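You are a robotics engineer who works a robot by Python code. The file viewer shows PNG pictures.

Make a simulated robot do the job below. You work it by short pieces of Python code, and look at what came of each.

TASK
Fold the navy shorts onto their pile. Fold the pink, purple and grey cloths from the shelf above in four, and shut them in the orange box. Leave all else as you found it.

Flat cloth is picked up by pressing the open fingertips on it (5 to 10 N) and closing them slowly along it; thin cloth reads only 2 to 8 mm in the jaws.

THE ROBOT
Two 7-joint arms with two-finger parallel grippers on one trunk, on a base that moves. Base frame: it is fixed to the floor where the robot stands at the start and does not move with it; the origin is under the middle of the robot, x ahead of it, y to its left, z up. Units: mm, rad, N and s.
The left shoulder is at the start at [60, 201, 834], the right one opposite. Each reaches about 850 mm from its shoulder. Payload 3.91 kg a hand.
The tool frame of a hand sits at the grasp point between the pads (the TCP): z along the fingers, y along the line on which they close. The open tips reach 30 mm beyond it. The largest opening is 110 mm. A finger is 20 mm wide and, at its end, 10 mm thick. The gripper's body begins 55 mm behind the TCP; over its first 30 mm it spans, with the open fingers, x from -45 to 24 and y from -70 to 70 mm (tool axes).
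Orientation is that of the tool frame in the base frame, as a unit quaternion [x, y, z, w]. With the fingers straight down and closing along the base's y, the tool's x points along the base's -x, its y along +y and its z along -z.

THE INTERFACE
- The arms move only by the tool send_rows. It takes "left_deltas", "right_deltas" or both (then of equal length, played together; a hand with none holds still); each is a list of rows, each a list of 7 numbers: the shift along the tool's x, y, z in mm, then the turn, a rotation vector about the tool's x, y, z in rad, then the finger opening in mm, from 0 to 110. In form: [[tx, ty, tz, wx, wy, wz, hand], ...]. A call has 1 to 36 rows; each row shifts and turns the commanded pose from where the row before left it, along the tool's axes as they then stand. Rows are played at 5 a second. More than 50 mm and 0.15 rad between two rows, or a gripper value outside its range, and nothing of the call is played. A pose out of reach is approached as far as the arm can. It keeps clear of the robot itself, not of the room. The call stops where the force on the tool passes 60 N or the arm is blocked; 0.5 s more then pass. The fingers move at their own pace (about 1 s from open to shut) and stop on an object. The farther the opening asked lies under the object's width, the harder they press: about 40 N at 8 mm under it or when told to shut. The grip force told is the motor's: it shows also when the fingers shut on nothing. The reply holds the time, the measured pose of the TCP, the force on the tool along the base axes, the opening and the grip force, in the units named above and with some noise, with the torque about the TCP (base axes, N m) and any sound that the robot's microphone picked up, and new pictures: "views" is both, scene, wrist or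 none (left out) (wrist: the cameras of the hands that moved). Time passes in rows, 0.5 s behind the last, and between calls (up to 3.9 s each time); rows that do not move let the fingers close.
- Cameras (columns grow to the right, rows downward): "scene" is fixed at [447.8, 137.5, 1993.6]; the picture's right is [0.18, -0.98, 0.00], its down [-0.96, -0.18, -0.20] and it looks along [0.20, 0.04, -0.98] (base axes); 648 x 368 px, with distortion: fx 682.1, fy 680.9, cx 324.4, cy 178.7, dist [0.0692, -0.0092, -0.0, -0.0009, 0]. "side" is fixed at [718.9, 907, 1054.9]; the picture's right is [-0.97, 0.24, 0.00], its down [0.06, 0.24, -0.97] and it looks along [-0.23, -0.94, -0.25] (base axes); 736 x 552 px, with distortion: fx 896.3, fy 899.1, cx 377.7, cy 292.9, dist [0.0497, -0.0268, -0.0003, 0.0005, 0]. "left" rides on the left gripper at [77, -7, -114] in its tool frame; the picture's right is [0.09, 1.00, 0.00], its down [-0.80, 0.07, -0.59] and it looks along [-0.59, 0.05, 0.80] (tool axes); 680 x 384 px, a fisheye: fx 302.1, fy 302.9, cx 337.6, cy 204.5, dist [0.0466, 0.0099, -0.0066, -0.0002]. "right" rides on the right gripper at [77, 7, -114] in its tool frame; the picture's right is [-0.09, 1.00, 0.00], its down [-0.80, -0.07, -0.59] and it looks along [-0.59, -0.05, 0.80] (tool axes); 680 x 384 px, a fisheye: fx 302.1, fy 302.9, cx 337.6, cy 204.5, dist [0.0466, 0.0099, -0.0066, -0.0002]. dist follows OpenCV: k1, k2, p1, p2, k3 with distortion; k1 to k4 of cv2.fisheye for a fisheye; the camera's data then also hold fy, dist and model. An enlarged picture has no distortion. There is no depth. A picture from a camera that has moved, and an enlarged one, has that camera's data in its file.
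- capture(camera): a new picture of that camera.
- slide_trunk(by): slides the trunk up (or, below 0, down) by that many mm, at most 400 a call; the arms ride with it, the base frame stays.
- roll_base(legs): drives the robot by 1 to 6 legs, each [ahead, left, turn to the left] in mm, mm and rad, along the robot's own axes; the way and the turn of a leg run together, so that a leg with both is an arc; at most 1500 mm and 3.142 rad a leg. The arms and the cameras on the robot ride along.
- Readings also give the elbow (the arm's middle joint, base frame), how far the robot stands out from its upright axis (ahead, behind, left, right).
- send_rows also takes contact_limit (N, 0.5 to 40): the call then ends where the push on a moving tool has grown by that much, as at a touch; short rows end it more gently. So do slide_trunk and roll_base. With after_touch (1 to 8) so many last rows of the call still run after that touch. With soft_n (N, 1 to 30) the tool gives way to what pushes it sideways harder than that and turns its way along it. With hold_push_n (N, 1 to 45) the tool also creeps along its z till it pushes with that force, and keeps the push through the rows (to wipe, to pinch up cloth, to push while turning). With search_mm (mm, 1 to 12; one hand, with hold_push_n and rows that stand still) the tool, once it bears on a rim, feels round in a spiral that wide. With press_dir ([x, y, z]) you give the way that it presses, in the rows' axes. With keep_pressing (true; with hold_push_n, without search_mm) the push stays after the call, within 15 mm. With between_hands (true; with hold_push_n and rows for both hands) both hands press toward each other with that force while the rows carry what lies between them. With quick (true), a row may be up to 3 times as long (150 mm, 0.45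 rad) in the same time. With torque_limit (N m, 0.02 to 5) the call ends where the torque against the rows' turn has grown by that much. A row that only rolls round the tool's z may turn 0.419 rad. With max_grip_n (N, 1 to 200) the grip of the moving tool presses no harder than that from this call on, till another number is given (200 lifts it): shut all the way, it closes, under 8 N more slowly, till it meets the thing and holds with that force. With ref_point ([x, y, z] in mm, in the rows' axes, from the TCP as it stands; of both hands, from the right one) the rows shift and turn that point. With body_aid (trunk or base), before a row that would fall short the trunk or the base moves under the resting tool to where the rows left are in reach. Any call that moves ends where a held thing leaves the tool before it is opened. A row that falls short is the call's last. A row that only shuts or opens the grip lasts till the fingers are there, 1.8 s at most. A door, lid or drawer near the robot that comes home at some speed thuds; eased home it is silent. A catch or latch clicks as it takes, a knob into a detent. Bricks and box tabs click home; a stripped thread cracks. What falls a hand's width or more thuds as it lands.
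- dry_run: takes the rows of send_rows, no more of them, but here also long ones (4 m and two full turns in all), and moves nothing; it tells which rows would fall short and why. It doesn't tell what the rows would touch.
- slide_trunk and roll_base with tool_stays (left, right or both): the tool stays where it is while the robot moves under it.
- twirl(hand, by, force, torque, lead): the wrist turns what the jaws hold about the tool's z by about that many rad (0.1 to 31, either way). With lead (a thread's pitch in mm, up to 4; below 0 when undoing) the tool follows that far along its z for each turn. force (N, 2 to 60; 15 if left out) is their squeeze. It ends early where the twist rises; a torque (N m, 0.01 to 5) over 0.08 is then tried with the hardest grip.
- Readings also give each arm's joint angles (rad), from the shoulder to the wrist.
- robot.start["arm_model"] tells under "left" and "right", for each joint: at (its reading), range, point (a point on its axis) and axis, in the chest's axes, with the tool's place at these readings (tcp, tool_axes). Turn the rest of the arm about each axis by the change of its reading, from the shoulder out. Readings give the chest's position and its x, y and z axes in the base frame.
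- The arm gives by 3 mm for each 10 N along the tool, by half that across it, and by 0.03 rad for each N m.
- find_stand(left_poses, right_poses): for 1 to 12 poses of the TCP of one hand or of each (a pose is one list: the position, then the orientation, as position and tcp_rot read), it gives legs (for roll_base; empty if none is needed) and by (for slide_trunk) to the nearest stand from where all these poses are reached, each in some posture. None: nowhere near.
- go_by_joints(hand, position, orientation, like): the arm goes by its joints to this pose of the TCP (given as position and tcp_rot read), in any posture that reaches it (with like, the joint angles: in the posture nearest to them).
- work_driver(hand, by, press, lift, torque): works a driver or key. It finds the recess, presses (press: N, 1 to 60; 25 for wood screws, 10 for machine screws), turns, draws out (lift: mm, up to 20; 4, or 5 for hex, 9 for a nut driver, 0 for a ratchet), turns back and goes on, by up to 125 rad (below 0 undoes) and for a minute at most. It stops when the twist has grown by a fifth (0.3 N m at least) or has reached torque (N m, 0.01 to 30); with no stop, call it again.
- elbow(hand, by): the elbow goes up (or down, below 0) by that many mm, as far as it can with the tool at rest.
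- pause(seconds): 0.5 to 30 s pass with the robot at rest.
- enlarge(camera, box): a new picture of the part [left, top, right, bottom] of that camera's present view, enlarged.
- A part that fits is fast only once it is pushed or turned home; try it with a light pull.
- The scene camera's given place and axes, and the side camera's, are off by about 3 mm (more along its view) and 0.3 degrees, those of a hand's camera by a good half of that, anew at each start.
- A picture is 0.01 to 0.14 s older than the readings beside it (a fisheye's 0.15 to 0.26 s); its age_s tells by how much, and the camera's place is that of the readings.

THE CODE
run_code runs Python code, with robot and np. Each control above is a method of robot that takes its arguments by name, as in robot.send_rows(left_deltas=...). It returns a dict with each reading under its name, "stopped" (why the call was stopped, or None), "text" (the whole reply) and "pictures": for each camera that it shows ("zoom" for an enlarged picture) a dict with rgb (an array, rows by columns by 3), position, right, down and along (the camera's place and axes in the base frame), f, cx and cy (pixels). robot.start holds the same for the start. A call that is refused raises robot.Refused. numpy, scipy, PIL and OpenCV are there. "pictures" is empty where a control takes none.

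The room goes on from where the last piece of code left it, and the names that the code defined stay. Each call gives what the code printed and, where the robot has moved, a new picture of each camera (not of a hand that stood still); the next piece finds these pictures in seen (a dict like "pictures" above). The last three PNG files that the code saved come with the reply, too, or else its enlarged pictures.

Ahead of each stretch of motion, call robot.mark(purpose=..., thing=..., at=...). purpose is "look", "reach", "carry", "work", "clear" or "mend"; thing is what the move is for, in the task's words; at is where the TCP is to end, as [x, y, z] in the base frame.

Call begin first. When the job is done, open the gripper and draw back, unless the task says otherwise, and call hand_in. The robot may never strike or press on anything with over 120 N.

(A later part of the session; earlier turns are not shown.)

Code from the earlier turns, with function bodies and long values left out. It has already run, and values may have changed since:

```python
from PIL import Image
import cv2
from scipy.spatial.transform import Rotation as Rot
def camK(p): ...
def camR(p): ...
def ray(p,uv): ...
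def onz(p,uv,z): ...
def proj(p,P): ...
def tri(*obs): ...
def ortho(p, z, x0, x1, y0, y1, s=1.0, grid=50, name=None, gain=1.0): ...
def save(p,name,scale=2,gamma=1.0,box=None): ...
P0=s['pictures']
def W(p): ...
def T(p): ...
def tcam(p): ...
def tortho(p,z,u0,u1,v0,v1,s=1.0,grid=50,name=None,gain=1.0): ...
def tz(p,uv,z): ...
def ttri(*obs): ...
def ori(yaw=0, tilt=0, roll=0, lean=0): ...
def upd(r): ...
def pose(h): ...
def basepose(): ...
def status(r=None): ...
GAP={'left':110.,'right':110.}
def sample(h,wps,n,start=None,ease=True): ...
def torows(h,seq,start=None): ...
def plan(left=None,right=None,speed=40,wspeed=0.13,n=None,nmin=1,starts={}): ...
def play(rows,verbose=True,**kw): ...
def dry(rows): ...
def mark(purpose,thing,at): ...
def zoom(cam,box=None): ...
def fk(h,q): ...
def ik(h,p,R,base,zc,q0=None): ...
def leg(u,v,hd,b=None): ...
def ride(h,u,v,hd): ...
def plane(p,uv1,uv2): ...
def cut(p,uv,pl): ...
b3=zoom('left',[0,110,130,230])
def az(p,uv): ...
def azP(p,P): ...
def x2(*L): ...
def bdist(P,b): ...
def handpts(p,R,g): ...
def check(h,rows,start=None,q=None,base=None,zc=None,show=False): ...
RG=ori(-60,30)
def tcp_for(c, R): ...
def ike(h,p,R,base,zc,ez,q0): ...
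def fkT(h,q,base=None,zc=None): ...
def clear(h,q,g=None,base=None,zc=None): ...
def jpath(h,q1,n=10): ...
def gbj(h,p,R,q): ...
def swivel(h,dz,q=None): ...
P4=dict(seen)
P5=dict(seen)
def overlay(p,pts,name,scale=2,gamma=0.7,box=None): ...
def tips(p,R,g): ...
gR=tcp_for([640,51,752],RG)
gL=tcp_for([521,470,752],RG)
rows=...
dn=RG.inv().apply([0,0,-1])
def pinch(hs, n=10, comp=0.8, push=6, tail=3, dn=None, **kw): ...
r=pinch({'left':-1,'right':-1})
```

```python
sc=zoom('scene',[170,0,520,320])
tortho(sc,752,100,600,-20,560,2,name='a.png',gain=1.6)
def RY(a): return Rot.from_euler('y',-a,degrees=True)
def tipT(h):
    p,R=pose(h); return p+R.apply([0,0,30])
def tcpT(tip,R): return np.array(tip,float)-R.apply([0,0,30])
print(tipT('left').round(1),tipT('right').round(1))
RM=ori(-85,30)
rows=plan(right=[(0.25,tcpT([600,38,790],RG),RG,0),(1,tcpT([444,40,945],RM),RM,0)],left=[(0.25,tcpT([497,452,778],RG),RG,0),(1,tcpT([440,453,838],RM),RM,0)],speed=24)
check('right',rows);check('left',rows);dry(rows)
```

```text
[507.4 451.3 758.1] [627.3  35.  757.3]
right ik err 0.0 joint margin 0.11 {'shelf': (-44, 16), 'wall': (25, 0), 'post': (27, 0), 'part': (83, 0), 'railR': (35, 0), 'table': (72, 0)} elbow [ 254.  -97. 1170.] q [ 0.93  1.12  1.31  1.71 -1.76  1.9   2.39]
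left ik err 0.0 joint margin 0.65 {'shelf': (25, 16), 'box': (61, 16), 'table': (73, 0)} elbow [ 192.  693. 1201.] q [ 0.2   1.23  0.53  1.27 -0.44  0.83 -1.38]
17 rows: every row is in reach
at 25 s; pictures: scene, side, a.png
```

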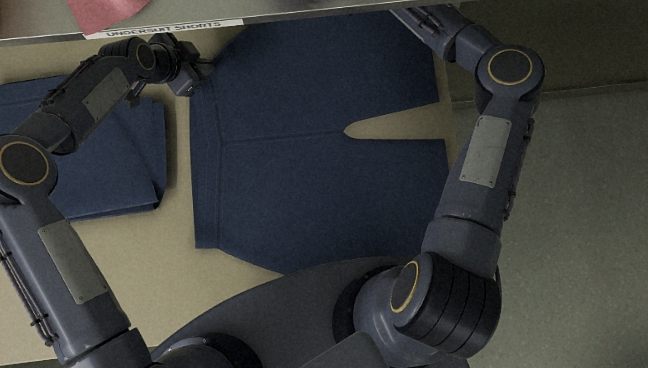

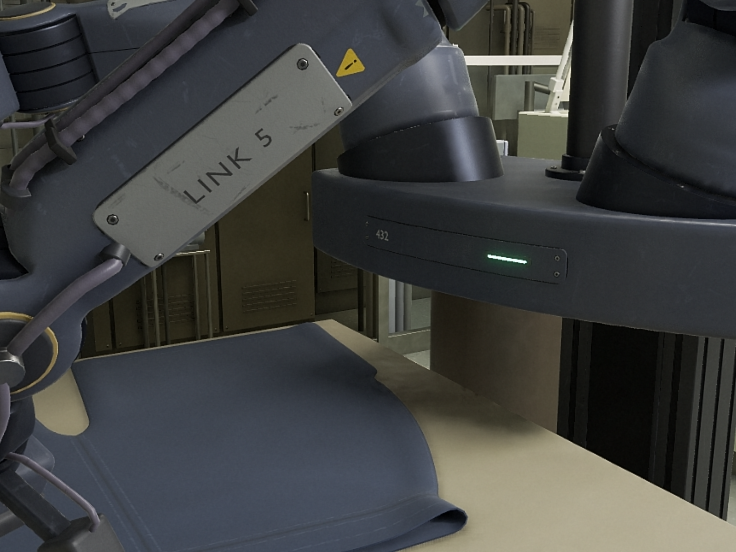

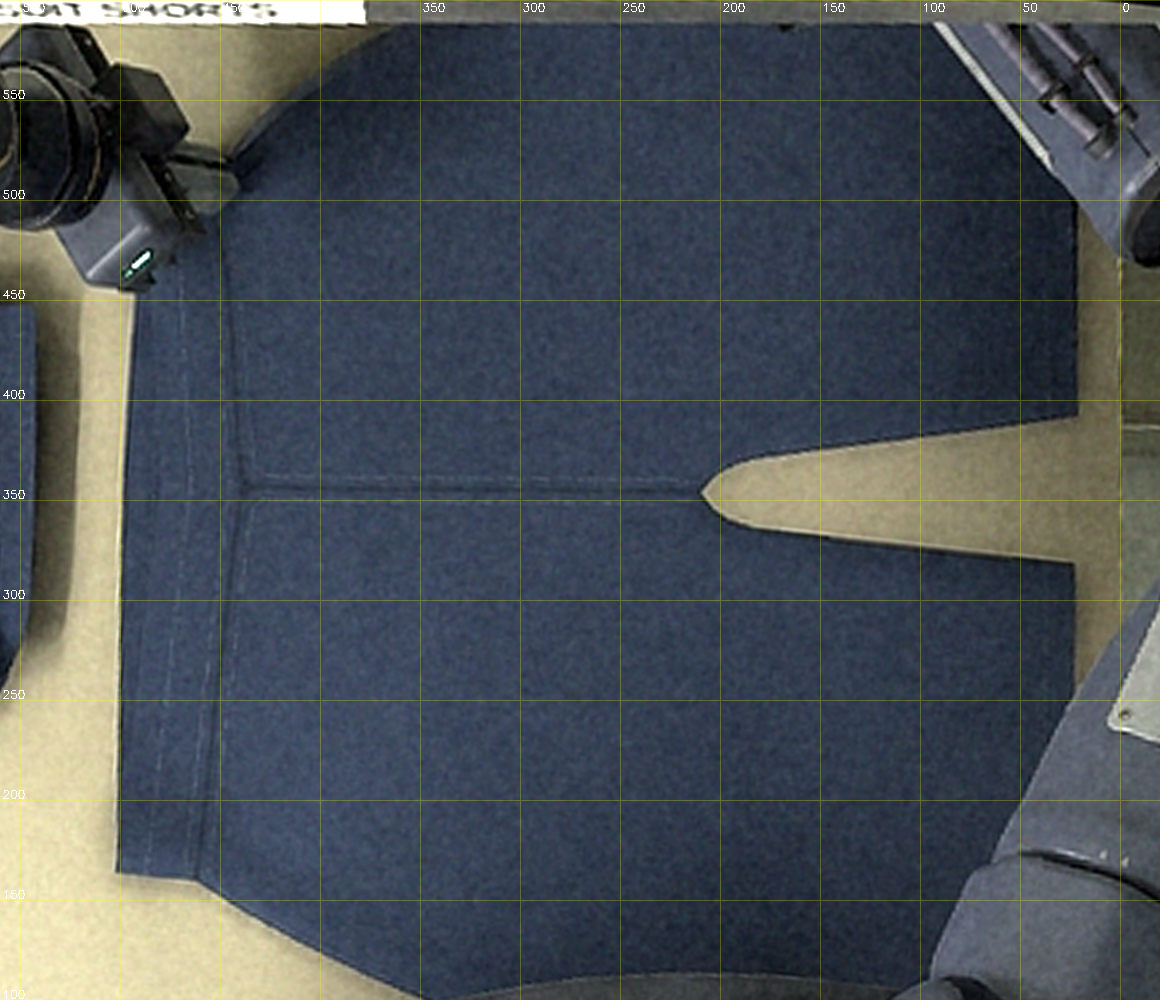

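```python
RM=RY(20)*ori(-85,30)
rows=plan(right=[(0.2,tcpT([605,37,790],RG),RG,0),(0.6,tcpT([530,39,850],RY(8)*ori(-72,30)),RY(8)*ori(-72,30),0),(1,tcpT([440,40,885],RM),RM,0)],left=[(0.2,tcpT([499,452,776],RG),RG,0),(1,tcpT([425,453,835],RM),RM,0)],speed=22)
check('right',rows);check('left',rows);dry(rows)
```

```text
right ik err 0.0 joint margin 0.26 {'shelf': (29, 9), 'wall': (25, 0), 'post': (27, 0), 'part': (83, 0), 'railR': (35, 0), 'table': (75, 0)} elbow [ 233. -123. 1126.] q [ 1.06  1.23  1.23  1.99 -2.16  1.74  2.72]
left ik err 0.0 joint margin 0.65 {'shelf': (51, 5), 'box': (86, 4), 'table': (74, 0)} elbow [ 162.  724. 1222.] q [ 0.31  1.12  0.51  1.64 -0.61  0.3  -1.4 ]
14 rows: every row is in reach
at 25 s; pictures: scene, side
```

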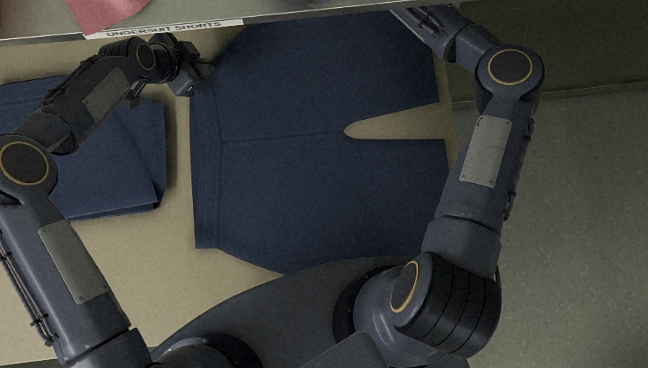

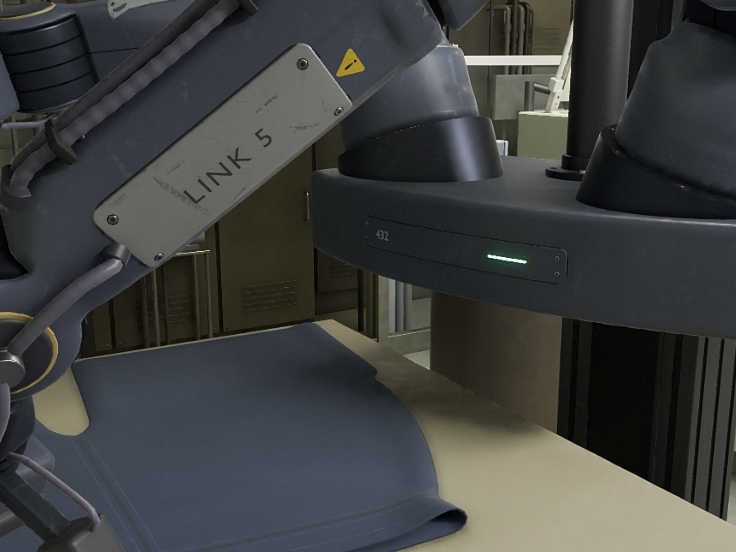

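```python
RMr=RY(18)*ori(-75,28); RMl=RY(18)*ori(-85,28)
rows=plan(right=[(0.2,tcpT([605,37,790],RG),RG,0),(0.6,tcpT([532,39,842],RY(9)*ori(-66,30)),RY(9)*ori(-66,30),0),(1,tcpT([445,40,885],RMr),RMr,0)],left=[(0.2,tcpT([499,452,776],RG),RG,0),(1,tcpT([440,453,830],RMl),RMl,0)],speed=22)
qr,sr=check('right',rows);ql,sl=check('left',rows)
for back in (190,):
    b=(basepose()[0]-back,basepose()[1],basepose()[2])
    st={'right':(sr[0]-[back,0,0],sr[1]),'left':(sl[0]-[back,0,0],sl[1])}
    REr=RY(20)*ori(-85,25); REl=RY(25)*ori(-90,25)
    rows2=plan(right=[(0.5,tcpT([165,42,860],RMr),RMr,0),(1,tcpT([85,42,785],REr),REr,0)],left=[(1,tcpT([205,455,790],REl),REl,0)],speed=25,starts=st)
    check('right',rows2,start=st['right'],q=qr,base=b,show=True);check('left',rows2,start=st['left'],q=ql,base=b)
```

```text
right ik err 0.0 joint margin 0.35 {'shelf': (37, 8), 'wall': (26, 0), 'post': (27, 0), 'part': (83, 0), 'railR': (36, 0), 'table': (75, 0)} elbow [ 224. -131. 1133.] q [ 1.09  1.2   1.22  2.02 -2.18  1.66  2.55]
left ik err 0.0 joint margin 0.65 {'shelf': (48, 6), 'box': (84, 5), 'table': (74, 0)} elbow [ 174.  709. 1221.] q [ 0.25  1.14  0.48  1.55 -0.6   0.36 -1.37]
0 [236.  54. 909.] [  31. -132. 1134.] [ 157.  147. 1073.] [ 1.1   1.2   1.22  2.04 -2.18  1.67  2.56] 0
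1 [219.  54. 907.] [  26. -137. 1133.] [ 140.  147. 1071.] [ 1.12  1.2   1.22  2.1  -2.19  1.68  2.6 ] 0
2 [200.  55. 902.] [  21. -141. 1130.] [ 120.  148. 1066.] [ 1.15  1.21  1.21  2.17 -2.21  1.7   2.65] 0
3 [181.  55. 896.] [  16. -144. 1126.] [ 101.  148. 1060.] [ 1.17  1.21  1.19  2.23 -2.23  1.72  2.69] 0
4 [162.  56. 888.] [  12. -147. 1121.] [  83.  149. 1052.] [ 1.19  1.23  1.16  2.29 -2.26  1.74  2.74] 0
5 [144.  56. 880.] [   7. -151. 1113.] [  66.  148. 1045.] [ 1.21  1.25  1.13  2.33 -2.29  1.76  2.79] 0
6 [127.  56. 868.] [ 1.00e+00 -1.54e+02  1.10e+03] [  50.  147. 1034.] [ 1.23  1.28  1.1   2.37 -2.33  1.77  2.85] 0
7 [110.  55. 852.] [  -6. -157. 1086.] [  35.  145. 1021.] [ 1.26  1.33  1.04  2.4  -2.39  1.78  2.92] 0
8 [ 94.  55. 834.] [ -18. -161. 1062.] [  21.  143. 1004.] [ 1.31  1.39  0.99  2.42 -2.48  1.8   2.95] 0
9 [ 80.  55. 817.] [ -36. -164. 1034.] [  9. 142. 989.] [ 1.36  1.47  0.95  2.43 -2.58  1.82  2.95] 0
10 [ 75.  55. 810.] [ -44. -165. 1024.] [  4. 141. 982.] [ 1.39  1.5   0.93  2.43 -2.62  1.82  2.95] 0
right ik err 0.0 joint margin 0.05 {'table': (79, 10)} elbow [ -44. -165. 1024.] q [ 1.39  1.5   0.93  2.43 -2.62  1.82  2.95]
left ik err 0.0 joint margin 0.89 {'table': (79, 10)} elbow [  -8.  687. 1237.] q [ 0.16  1.12  0.25  1.76 -0.69  0.01 -1.36]
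at 25 s; pictures: none, as the robot has not moved
```

```python
RMr=RY(18)*ori(-62,26); RMl=RY(15)*ori(-80,28)
rows=plan(right=[(0.2,tcpT([605,37,790],RG),RG,0),(0.6,tcpT([532,39,842],RY(9)*ori(-61,29)),RY(9)*ori(-61,29),0),(1,tcpT([450,40,888],RMr),RMr,0)],left=[(0.2,tcpT([501,452,774],RG),RG,0),(1,tcpT([460,453,826],RMl),RMl,0)],speed=22)
qr,sr=check('right',rows);ql,sl=check('left',rows)
back=220
b=(basepose()[0]-back,basepose()[1],basepose()[2])
st={'right':(sr[0]-[back,0,0],sr[1]),'left':(sl[0]-[back,0,0],sl[1])}
REr=RY(18)*ori(-65,22); REl=RY(25)*ori(-90,25)
rows2=plan(right=[(0.5,tcpT([155,42,855],RMr),RMr,0),(1,tcpT([85,42,785],REr),REr,0)],left=[(1,tcpT([205,455,790],REl),REl,0)],speed=25,starts=st)
check('right',rows2,start=st['right'],q=qr,base=b);check('left',rows2,start=st['left'],q=ql,base=b)
mark('work','navy shorts',tcpT([85,42,785],REr))
r=play(rows)
```

```text
right ik err 0.0 joint margin 0.48 {'shelf': (40, 8), 'wall': (26, 0), 'post': (27, 0), 'part': (83, 0), 'railR': (36, 0), 'table': (75, 0)} elbow [ 207. -143. 1145.] q [ 1.15  1.16  1.21  2.07 -2.23  1.53  2.36]
left ik err 0.0 joint margin 0.65 {'shelf': (47, 8), 'box': (83, 9), 'table': (74, 0)} elbow [ 184.  700. 1213.] q [ 0.22  1.18  0.47  1.46 -0.55  0.41 -1.32]
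right ik err 0.0 joint margin 0.21 {'table': (80, 9)} elbow [ -68. -173. 1071.] q [ 1.37  1.36  0.88  2.41 -2.65  1.58  2.67]
left ik err 0.0 joint margin 0.88 {'table': (79, 9)} elbow [ -34.  692. 1220.] q [ 0.19  1.17  0.32  1.64 -0.69  0.11 -1.38]
stopped: None | ["left joints allow a turn about the tool's z of: [2.094, -5.585]", "right joints allow a turn about the tool's z of: [1.222, -5.76]"]
left p [448.8 466.7 847.5] z [ 0.3  -0.46 -0.83] y [0.95 0.18 0.25] F [-0.  -0.5 -0.4] gap 3.7 grip 36.6 elbow [ 183.  702. 1213.] q [ 0.23  1.17  0.47  1.48 -0.55  0.4  -1.31]
right p [436.   51.4 909.7] z [ 0.47 -0.39 -0.8 ] y [0.84 0.46 0.27] F [-0.5  0.8 -0.4] gap 3.4 grip 40.0 elbow [ 207. -142. 1148.] q [ 1.14  1.14  1.21  2.08 -2.22  1.52  2.37]
base [-9.57000e+01  3.12448e+02  2.43000e-01] trunk [-558.0, 32.0] out [610.0, 290.0, 390.0, 590.0] t 27.9
at 28 s; pictures: scene, right, left, side
```

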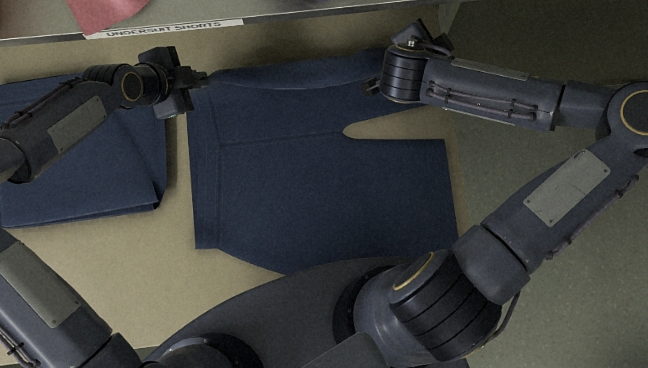

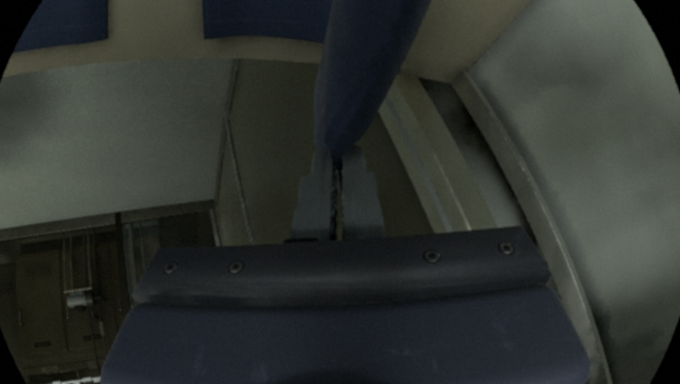

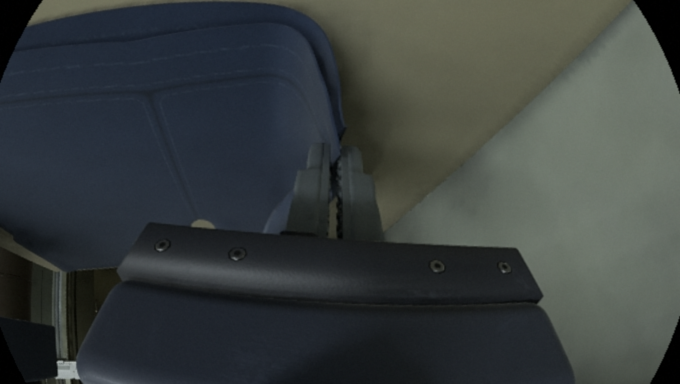

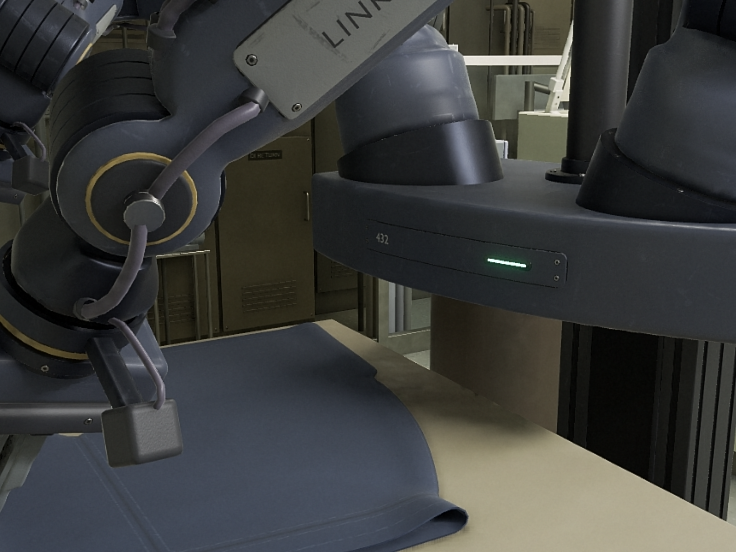

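```python
bu,bv,ba=basepose()
mark('work','navy shorts',pose('right')[0]-[220,0,0])
r=upd(robot.roll_base(legs=[leg(bu-220,bv,np.degrees(ba))])); status(r)
```

```text
stopped: None | []
left p [233.4 467.6 846.5] z [ 0.3  -0.46 -0.83] y [0.95 0.17 0.25] F [ 0.1 -0.3 -0.6] gap 3.7 grip 36.4 elbow [ -33.  702. 1213.] q [ 0.22  1.17  0.46  1.48 -0.55  0.4  -1.32]
right p [219.5  52.5 908.7] z [ 0.46 -0.39 -0.8 ] y [0.85 0.46 0.27] F [-0.6  0.9 -0.2] gap 3.4 grip 39.8 elbow [ -11. -140. 1148.] q [ 1.14  1.14  1.21  2.08 -2.22  1.52  2.37]
base [-3.11647e+02  3.14824e+02  2.38000e-01] trunk [-556.0, 34.0] out [620.0, 290.0, 390.0, 590.0] t 29.8
at 30 s; pictures: scene, right, left, side
```

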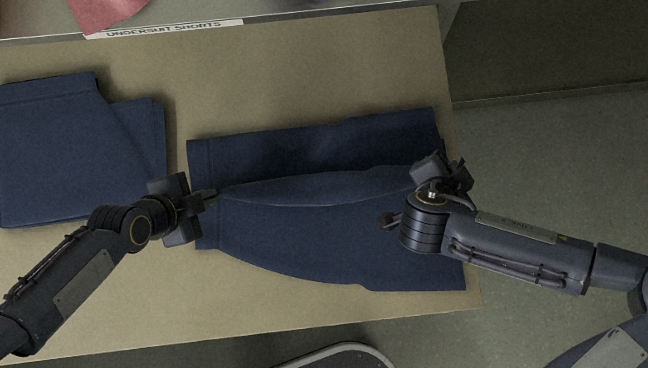

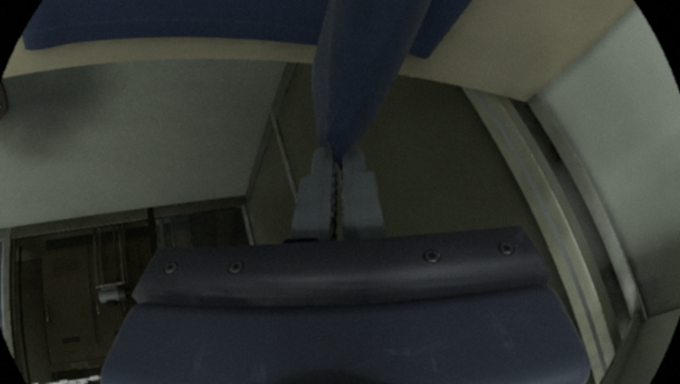

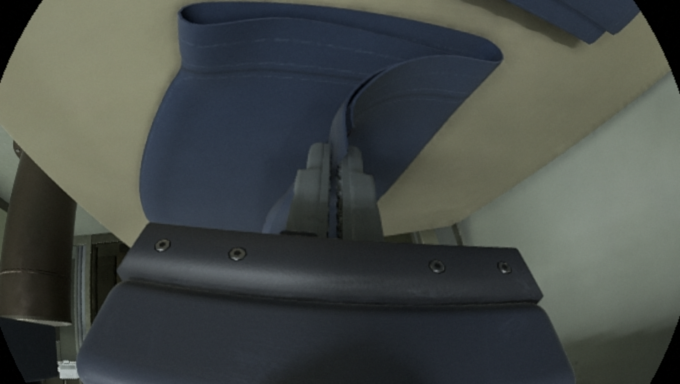

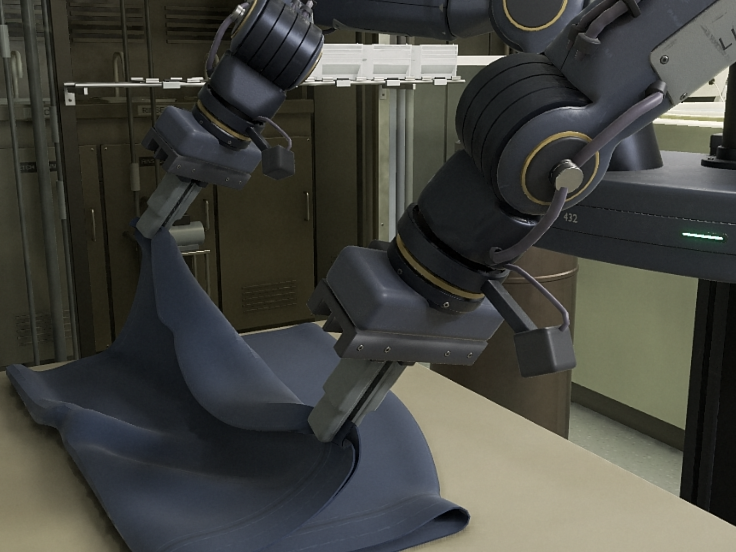

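```python
sc=zoom('scene',[170,80,500,310])
tortho(sc,752,-20,460,-20,560,2,name='a.png',gain=1.6)
save(zoom('side',[0,200,500,552]),'b.png',1.4,0.7)
print(tipT('left').round(1),tipT('right').round(1))
```

```text
[242.5 453.8 821.5] [233.4  40.8 884.8]
at 30 s; pictures: a.png, b.png
```

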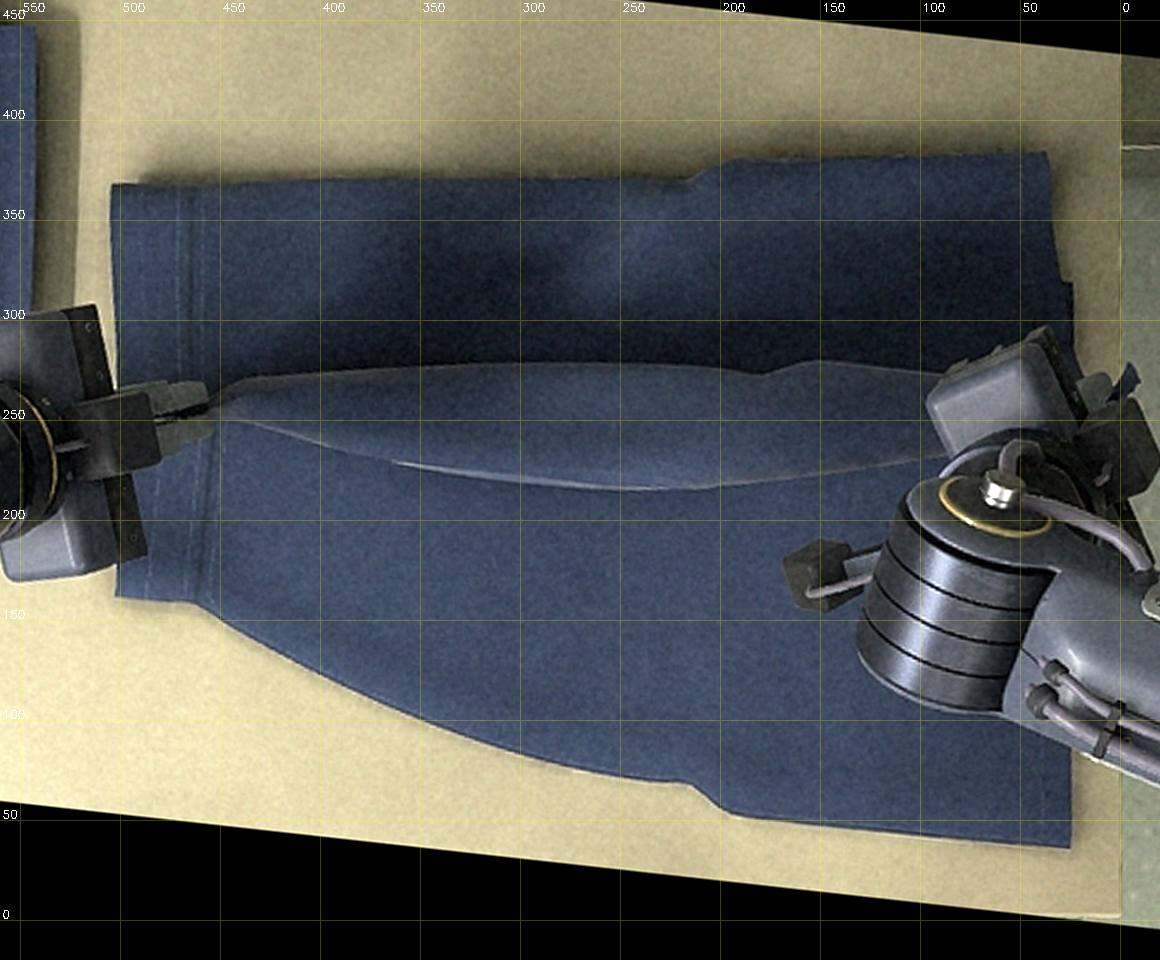

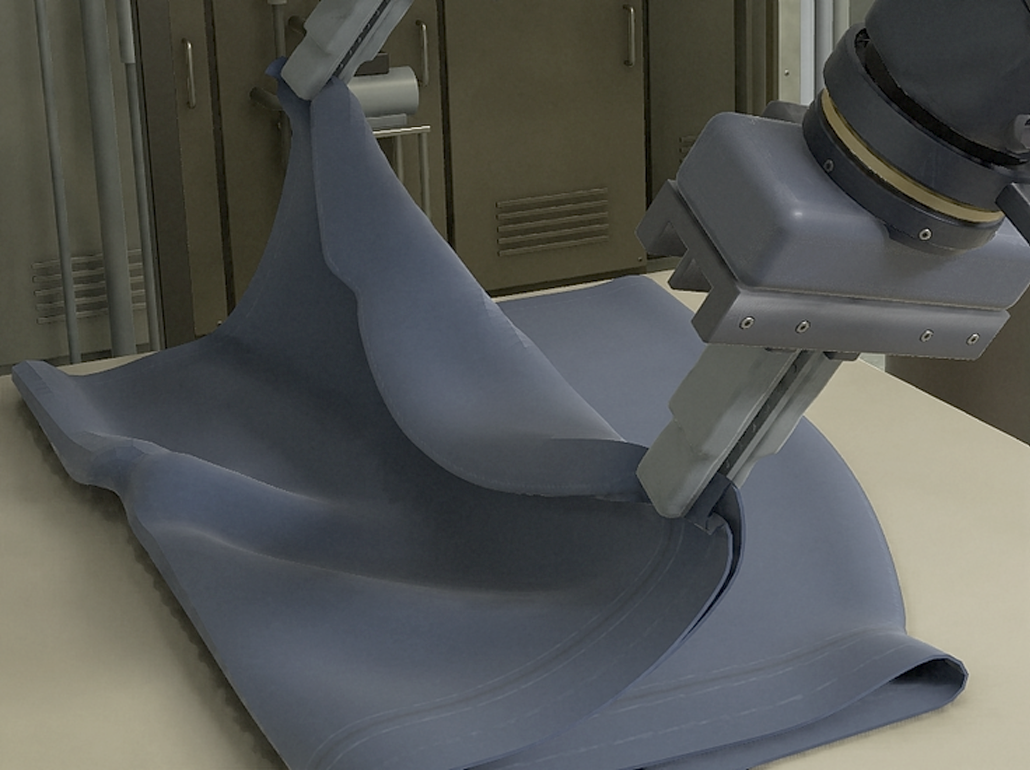

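```python
REr=RY(22)*ori(-68,22); REl=RY(35)*ori(-90,22)
rows=plan(right=[(0.5,tcpT([140,42,850],RMr),RMr,0),(1,tcpT([62,43,790],REr),REr,0)],left=[(0.5,tcpT([212,456,812],RY(25)*ori(-85,25)),RY(25)*ori(-85,25),0),(1,tcpT([184,459,785],REl),REl,0)],speed=22)
check('right',rows);check('left',rows);d_=dry(rows)
if 'every row' in d_['text']:
    mark('work','navy shorts',tcpT([62,43,790],REr))
    r=play(rows)
    sc=zoom('scene',[170,80,500,310])
    tortho(sc,755,-20,460,-20,560,2,name='a.png',gain=1.6)
    save(zoom('side',[0,200,560,552]),'b.png',1.4,0.7)
```

```text
right ik err 0.0 joint margin 0.08 {'table': (79, 10)} elbow [ -77. -175. 1061.] q [ 1.41  1.38  0.81  2.5  -2.78  1.65  2.79]
left ik err 0.0 joint margin 0.8 {'table': (61, 10)} elbow [ -17.  642. 1251.] q [-0.01  1.12  0.01  1.85 -0.57 -0.34 -1.41]
11 rows: every row is in reach
stopped: None | ["left joints allow a turn about the tool's z of: [3.142, -6.283]", "right joints allow a turn about the tool's z of: [0.349, -0.524]"]
left p [167.  469.9 808.5] z [ 0.53 -0.37 -0.76] y [0.82 0.   0.57] F [-0.3 -0.6 -0.1] gap 3.7 grip 36.2 elbow [ -17.  637. 1255.] q [-0.03  1.12 -0.01  1.86 -0.6  -0.36 -1.37]
right p [ 46.3  53.7 814.6] z [ 0.48 -0.35 -0.81] y [0.86 0.38 0.34] F [-0.1  1.4 -0.6] gap 3.4 grip 39.8 elbow [ -74. -174. 1066.] q [ 1.4   1.36  0.79  2.51 -2.78  1.65  2.81]
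base [-3.11618e+02  3.14919e+02  2.38000e-01] trunk [-556.0, 34.0] out [530.0, 290.0, 310.0, 600.0] t 32.9
at 34 s; pictures: scene, right, left, side, a.png, b.png
```

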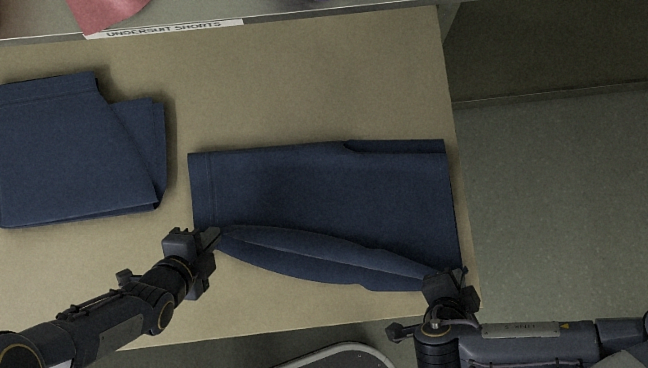

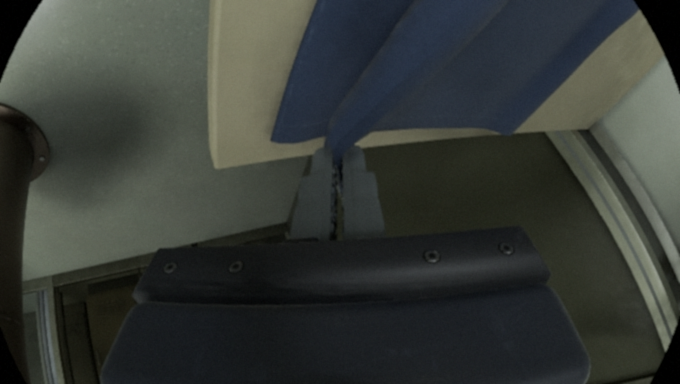

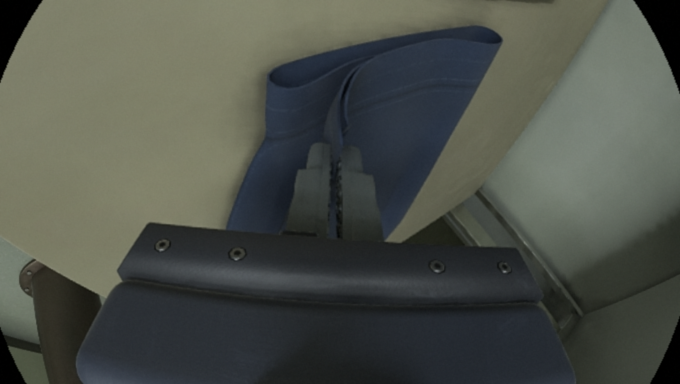

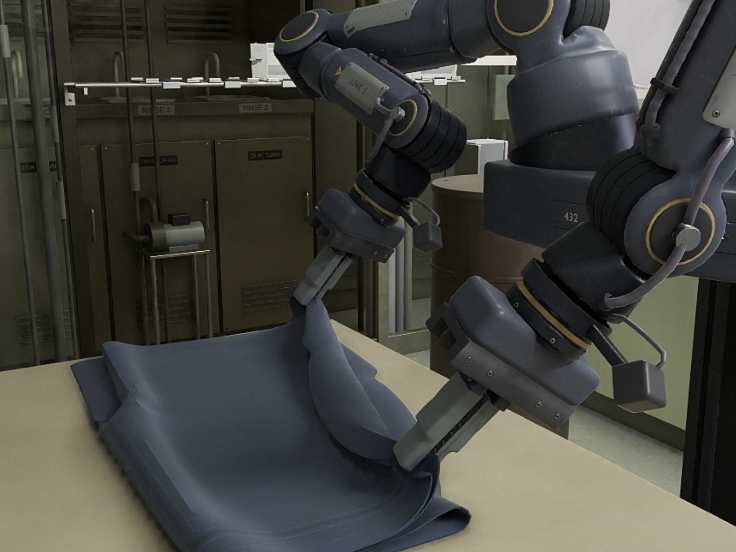

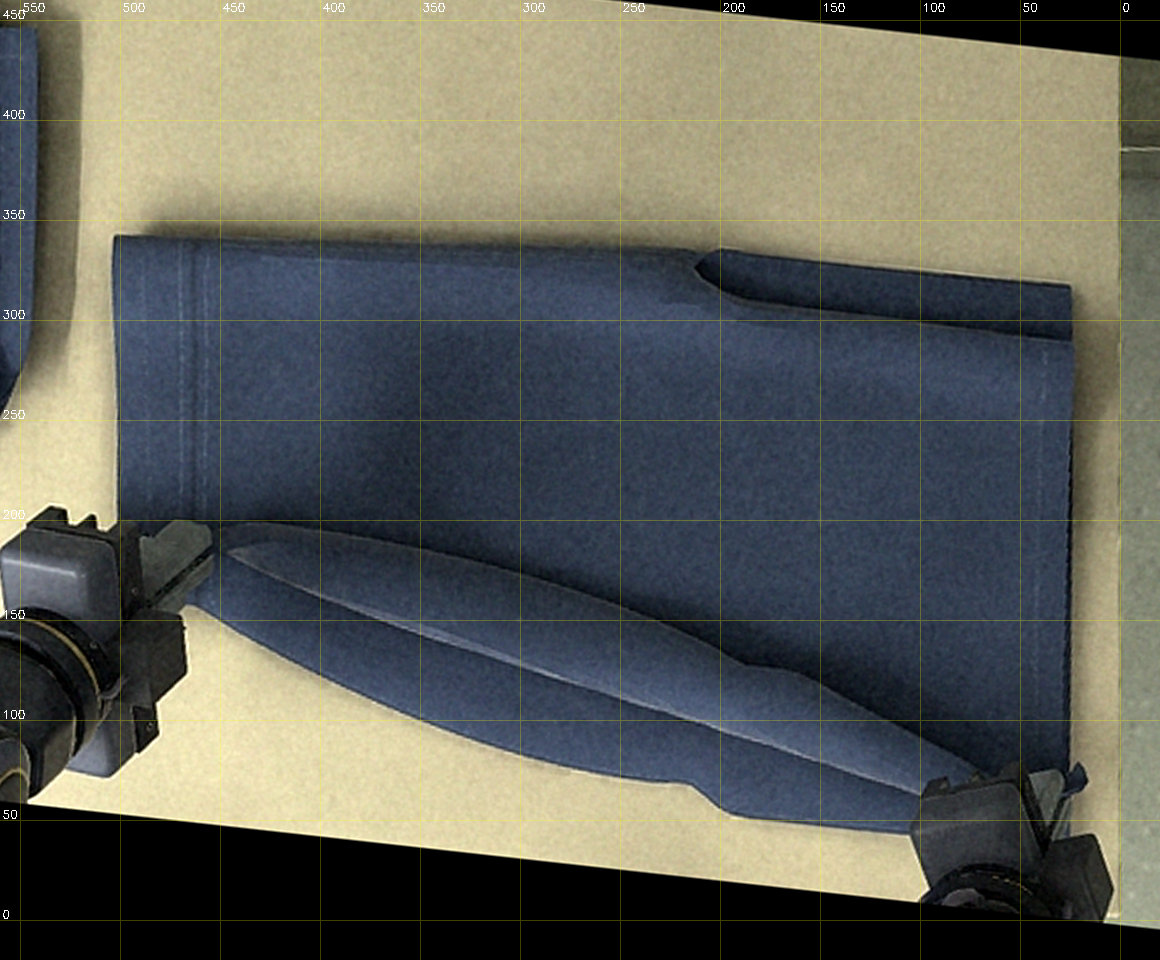

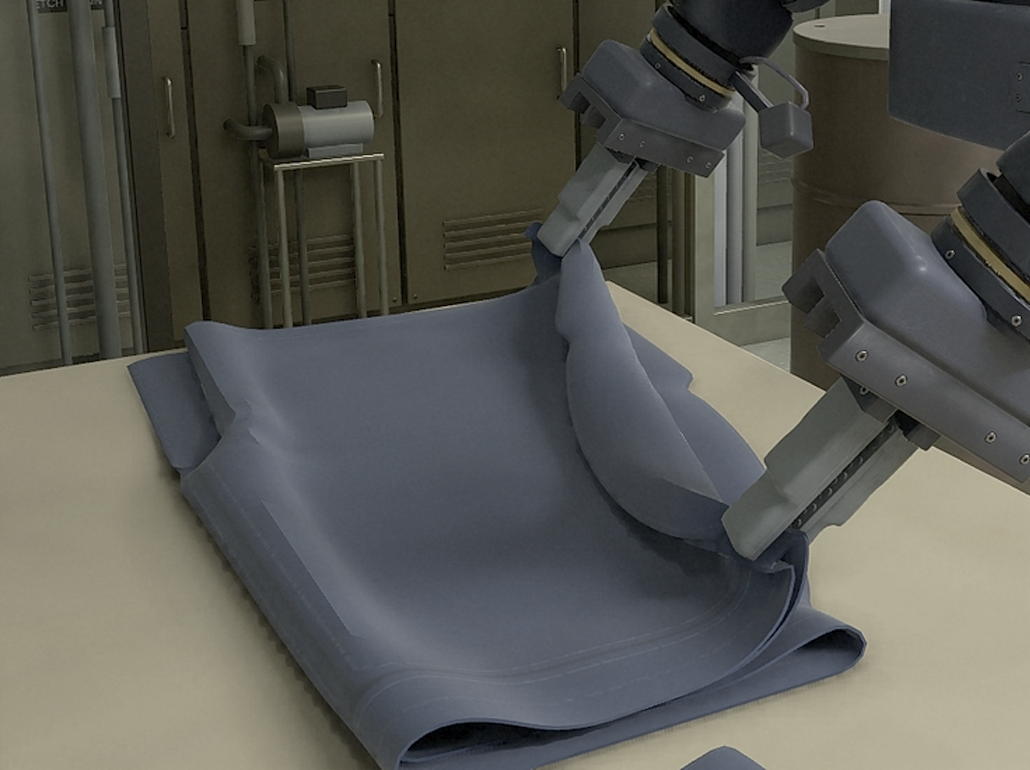

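```python
Rr=RY(18)*ori(-64,24); Rl=RY(22)*ori(-85,25)
rows=plan(right=[(0.25,tcpT([190,42,905],Rr),Rr,0),(0.5,tcpT([345,40,982],Rr),Rr,0),(0.75,tcpT([215,42,880],Rr),Rr,0),(1,tcpT([94,44,790],REr),REr,0)],
          left=[(0.25,tcpT([265,457,848],Rl),Rl,0),(0.5,tcpT([358,455,893],Rl),Rl,0),(0.75,tcpT([278,457,835],Rl),Rl,0),(1,tcpT([203,459,787],REl),REl,0)],speed=30)
check('right',rows);check('left',rows);d_=dry(rows)
if 'every row' in d_['text']:
    mark('mend','navy shorts',tcpT([94,44,790],REr))
    r=play(rows)
    sc=zoom('scene',[170,80,500,310])
    tortho(sc,755,-20,460,-20,560,2,name='a.png',gain=1.6)
    save(zoom('side',[0,200,560,552]),'b.png',1.4,0.7)
```

```text
right ik err 0.0 joint margin 0.12 {'shelf': (69, 15), 'table': (79, 31)} elbow [ -64. -170. 1067.] q [ 1.37  1.36  0.88  2.42 -2.7   1.6   2.75]
left ik err 0.0 joint margin 0.79 {'shelf': (87, 15), 'table': (63, 31)} elbow [ -16.  648. 1245.] q [ 0.02  1.14  0.06  1.79 -0.57 -0.27 -1.42]
32 rows: every row is in reach
stopped: None | ["left joints allow a turn about the tool's z of: [3.142, -6.283]", "right joints allow a turn about the tool's z of: [0.698, -6.283]"]
left p [187.3 470.1 809.4] z [ 0.53 -0.37 -0.76] y [ 0.82 -0.    0.57] F [ 0.1 -0.4  0. ] gap 3.7 grip 35.9 elbow [ -14.  637. 1251.] q [-0.02  1.13  0.01  1.79 -0.63 -0.3  -1.33]
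right p [ 79.9  53.5 814.5] z [ 0.48 -0.35 -0.81] y [0.86 0.37 0.35] F [-0.3  1.1 -0.4] gap 3.4 grip 40.3 elbow [ -64. -170. 1071.] q [ 1.36  1.36  0.87  2.42 -2.7   1.6   2.76]
base [-3.11618e+02  3.14919e+02  2.38000e-01] trunk [-556.0, 34.0] out [550.0, 290.0, 310.0, 600.0] t 40.4
at 40 s; pictures: scene, right, left, side, a.png, b.png
```

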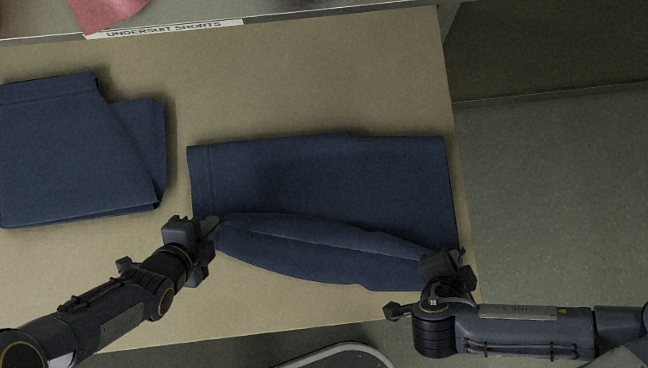

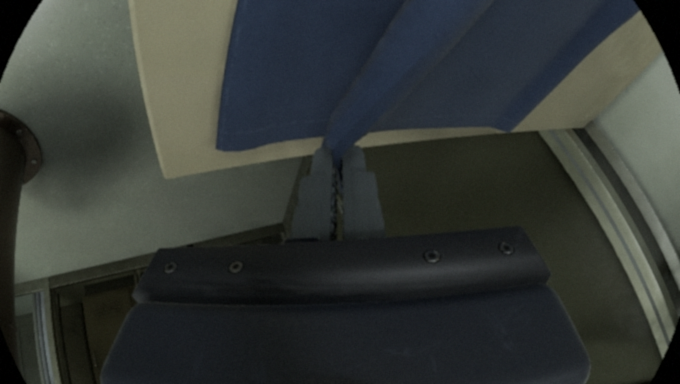

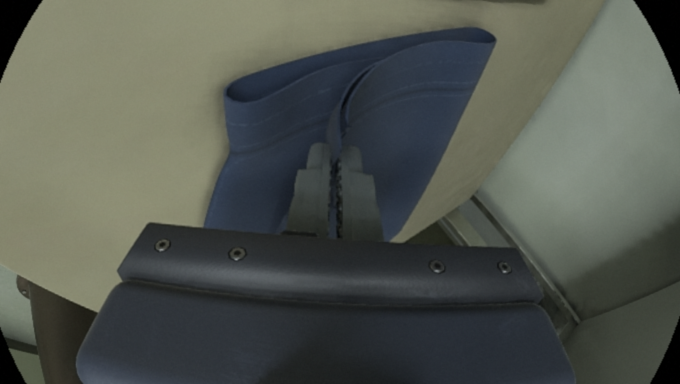

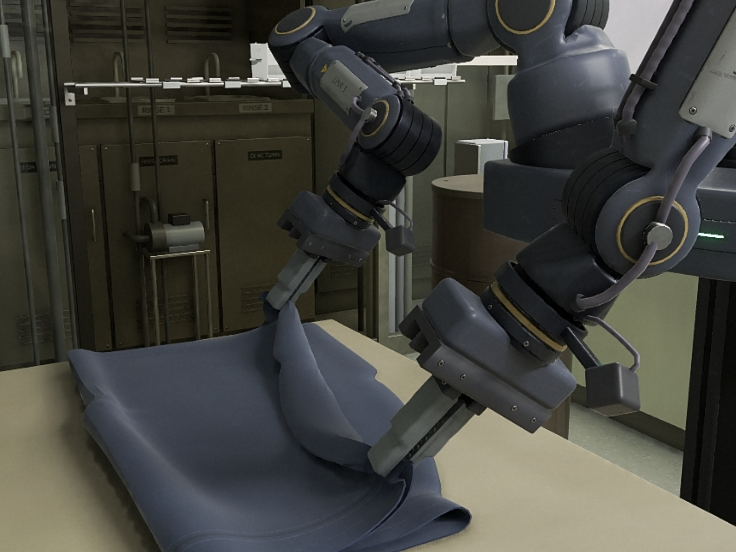

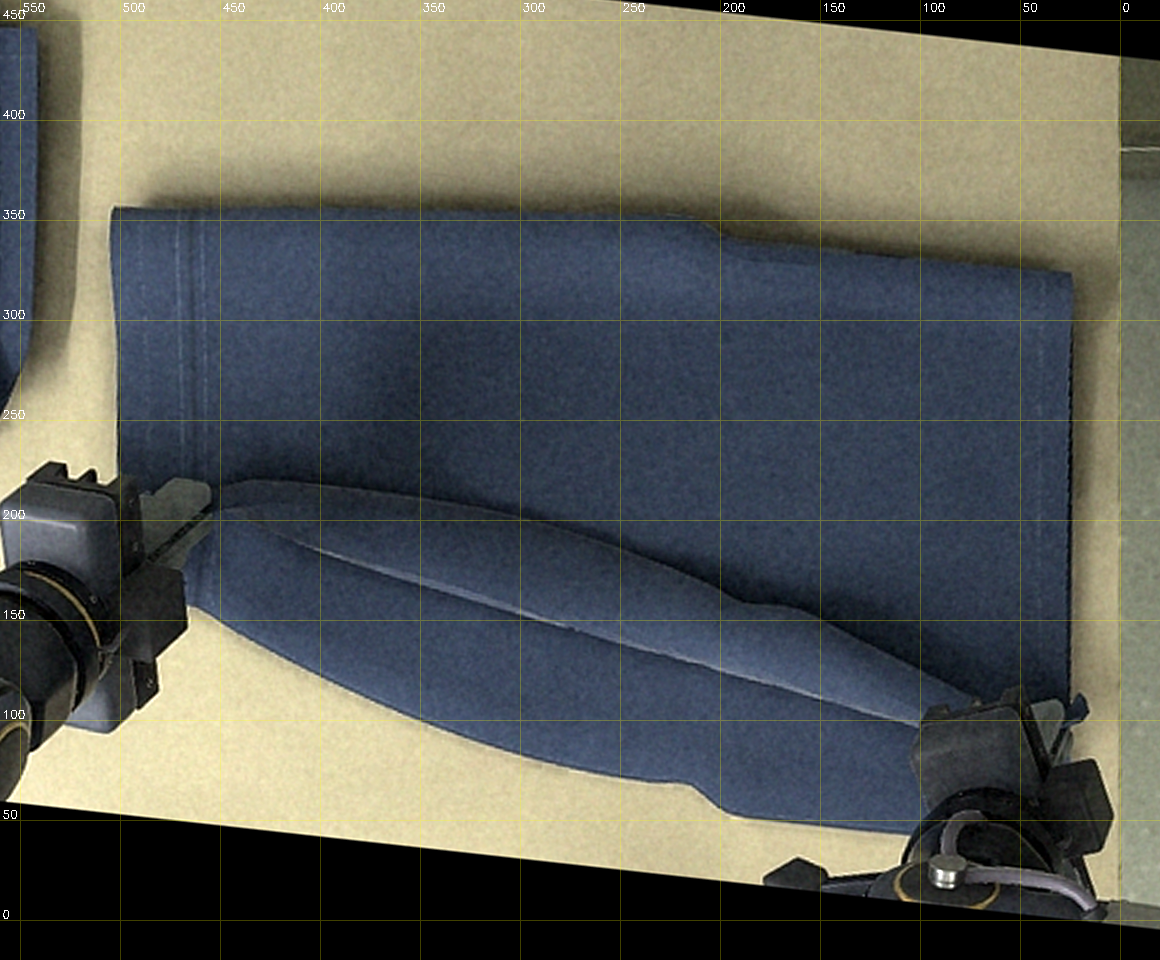

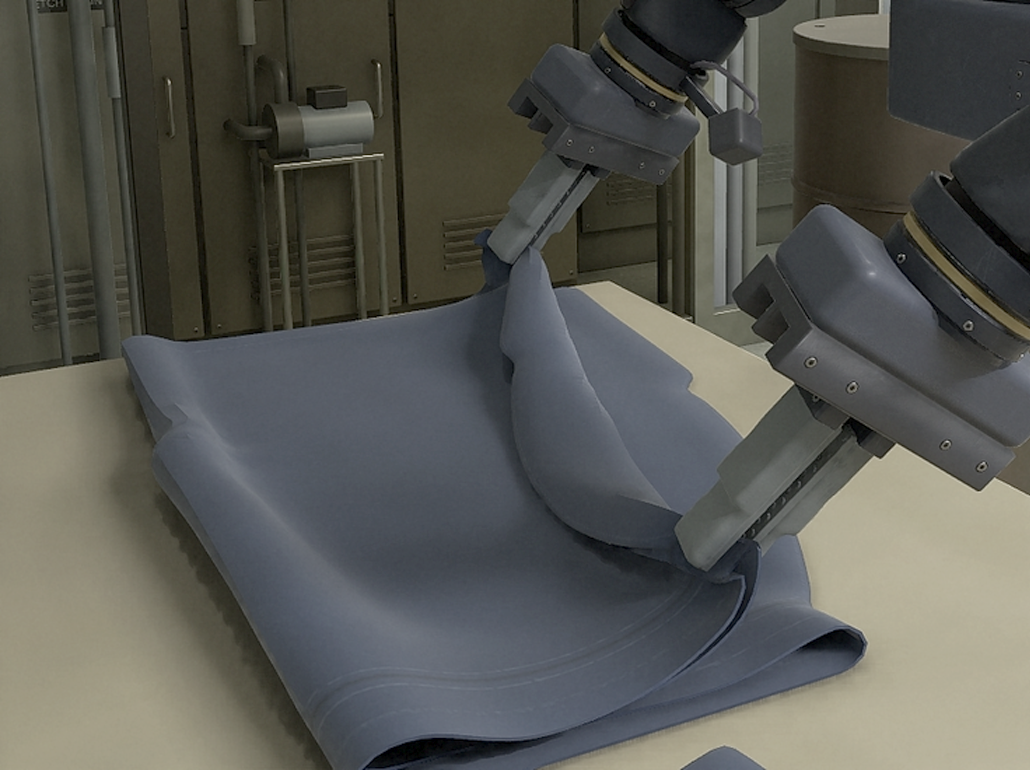

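```python
mark('clear','navy shorts',tcpT([60,50,850],REr))
rows=plan(right=[(1,tcpT([87,44,778],REr),REr,0)],left=[(1,tcpT([198,459,781],REl),REl,0)],n=2)
for h in rows: rows[h]+= [[0,0,0,0,0,0,22]]
st={'right':(tcpT([87,44,778],REr),REr),'left':(tcpT([198,459,781],REl),REl)}
GAP['left']=GAP['right']=22
Rr2=RY(12)*ori(-68,22); Rl2=RY(25)*ori(-90,22)
r2=plan(right=[(0.45,tcpT([58,44,786],Rr2),Rr2,22),(1,tcpT([55,50,850],Rr2),Rr2,40)],left=[(0.45,tcpT([166,460,788],REl),REl,22),(1,tcpT([155,465,860],Rl2),Rl2,40)],speed=20,starts=st)
GAP['left']=GAP['right']=0
for h in rows: rows[h]+=r2[h]
check('right',rows);check('left',rows);d_=dry(rows)
if 'every row' in d_['text']:
    r=play(rows)
    sc=zoom('scene',[170,80,500,310])
    tortho(sc,755,-20,460,-20,560,2,name='a.png',gain=1.6)
    save(zoom('side',[0,200,560,552]),'b.png',1.4,0.7)
```

```text
right ik err 0.0 joint margin 0.11 {'table': (67, 1)} elbow [ -58. -171. 1124.] q [ 1.34  1.2   1.14  2.54 -2.22  1.68  2.7 ]
left ik err 0.0 joint margin 0.72 {'table': (57, 1)} elbow [ -72.  674. 1312.] q [ 0.07  0.87  0.21  1.93 -0.62  0.05 -1.29]
13 rows: every row is in reach
stopped: None | ["left joints allow a turn about the tool's z of: [2.443, -6.283]", "right joints allow a turn about the tool's z of: [0.524, -0.698]"]
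left p [143.2 477.  885.4] z [ 0.39 -0.37 -0.84] y [ 0.9  -0.    0.43] F [-0.1  0.1  0.1] gap 38.8 grip 0.0 elbow [ -75.  676. 1312.] q [ 0.08  0.87  0.22  1.94 -0.68  0.05 -1.24]
right p [ 44.3  60.6 876.1] z [ 0.33 -0.34 -0.88] y [0.91 0.37 0.2 ] F [-0.8  0.4 -0.2] gap 38.4 grip 0.1 elbow [ -60. -172. 1124.] q [ 1.34  1.2   1.15  2.55 -2.22  1.68  2.7 ]
base [-3.11618e+02  3.14919e+02  2.38000e-01] trunk [-556.0, 34.0] out [520.0, 290.0, 360.0, 600.0] t 44.1
at 44 s; pictures: scene, right, left, side, a.png, b.png
```

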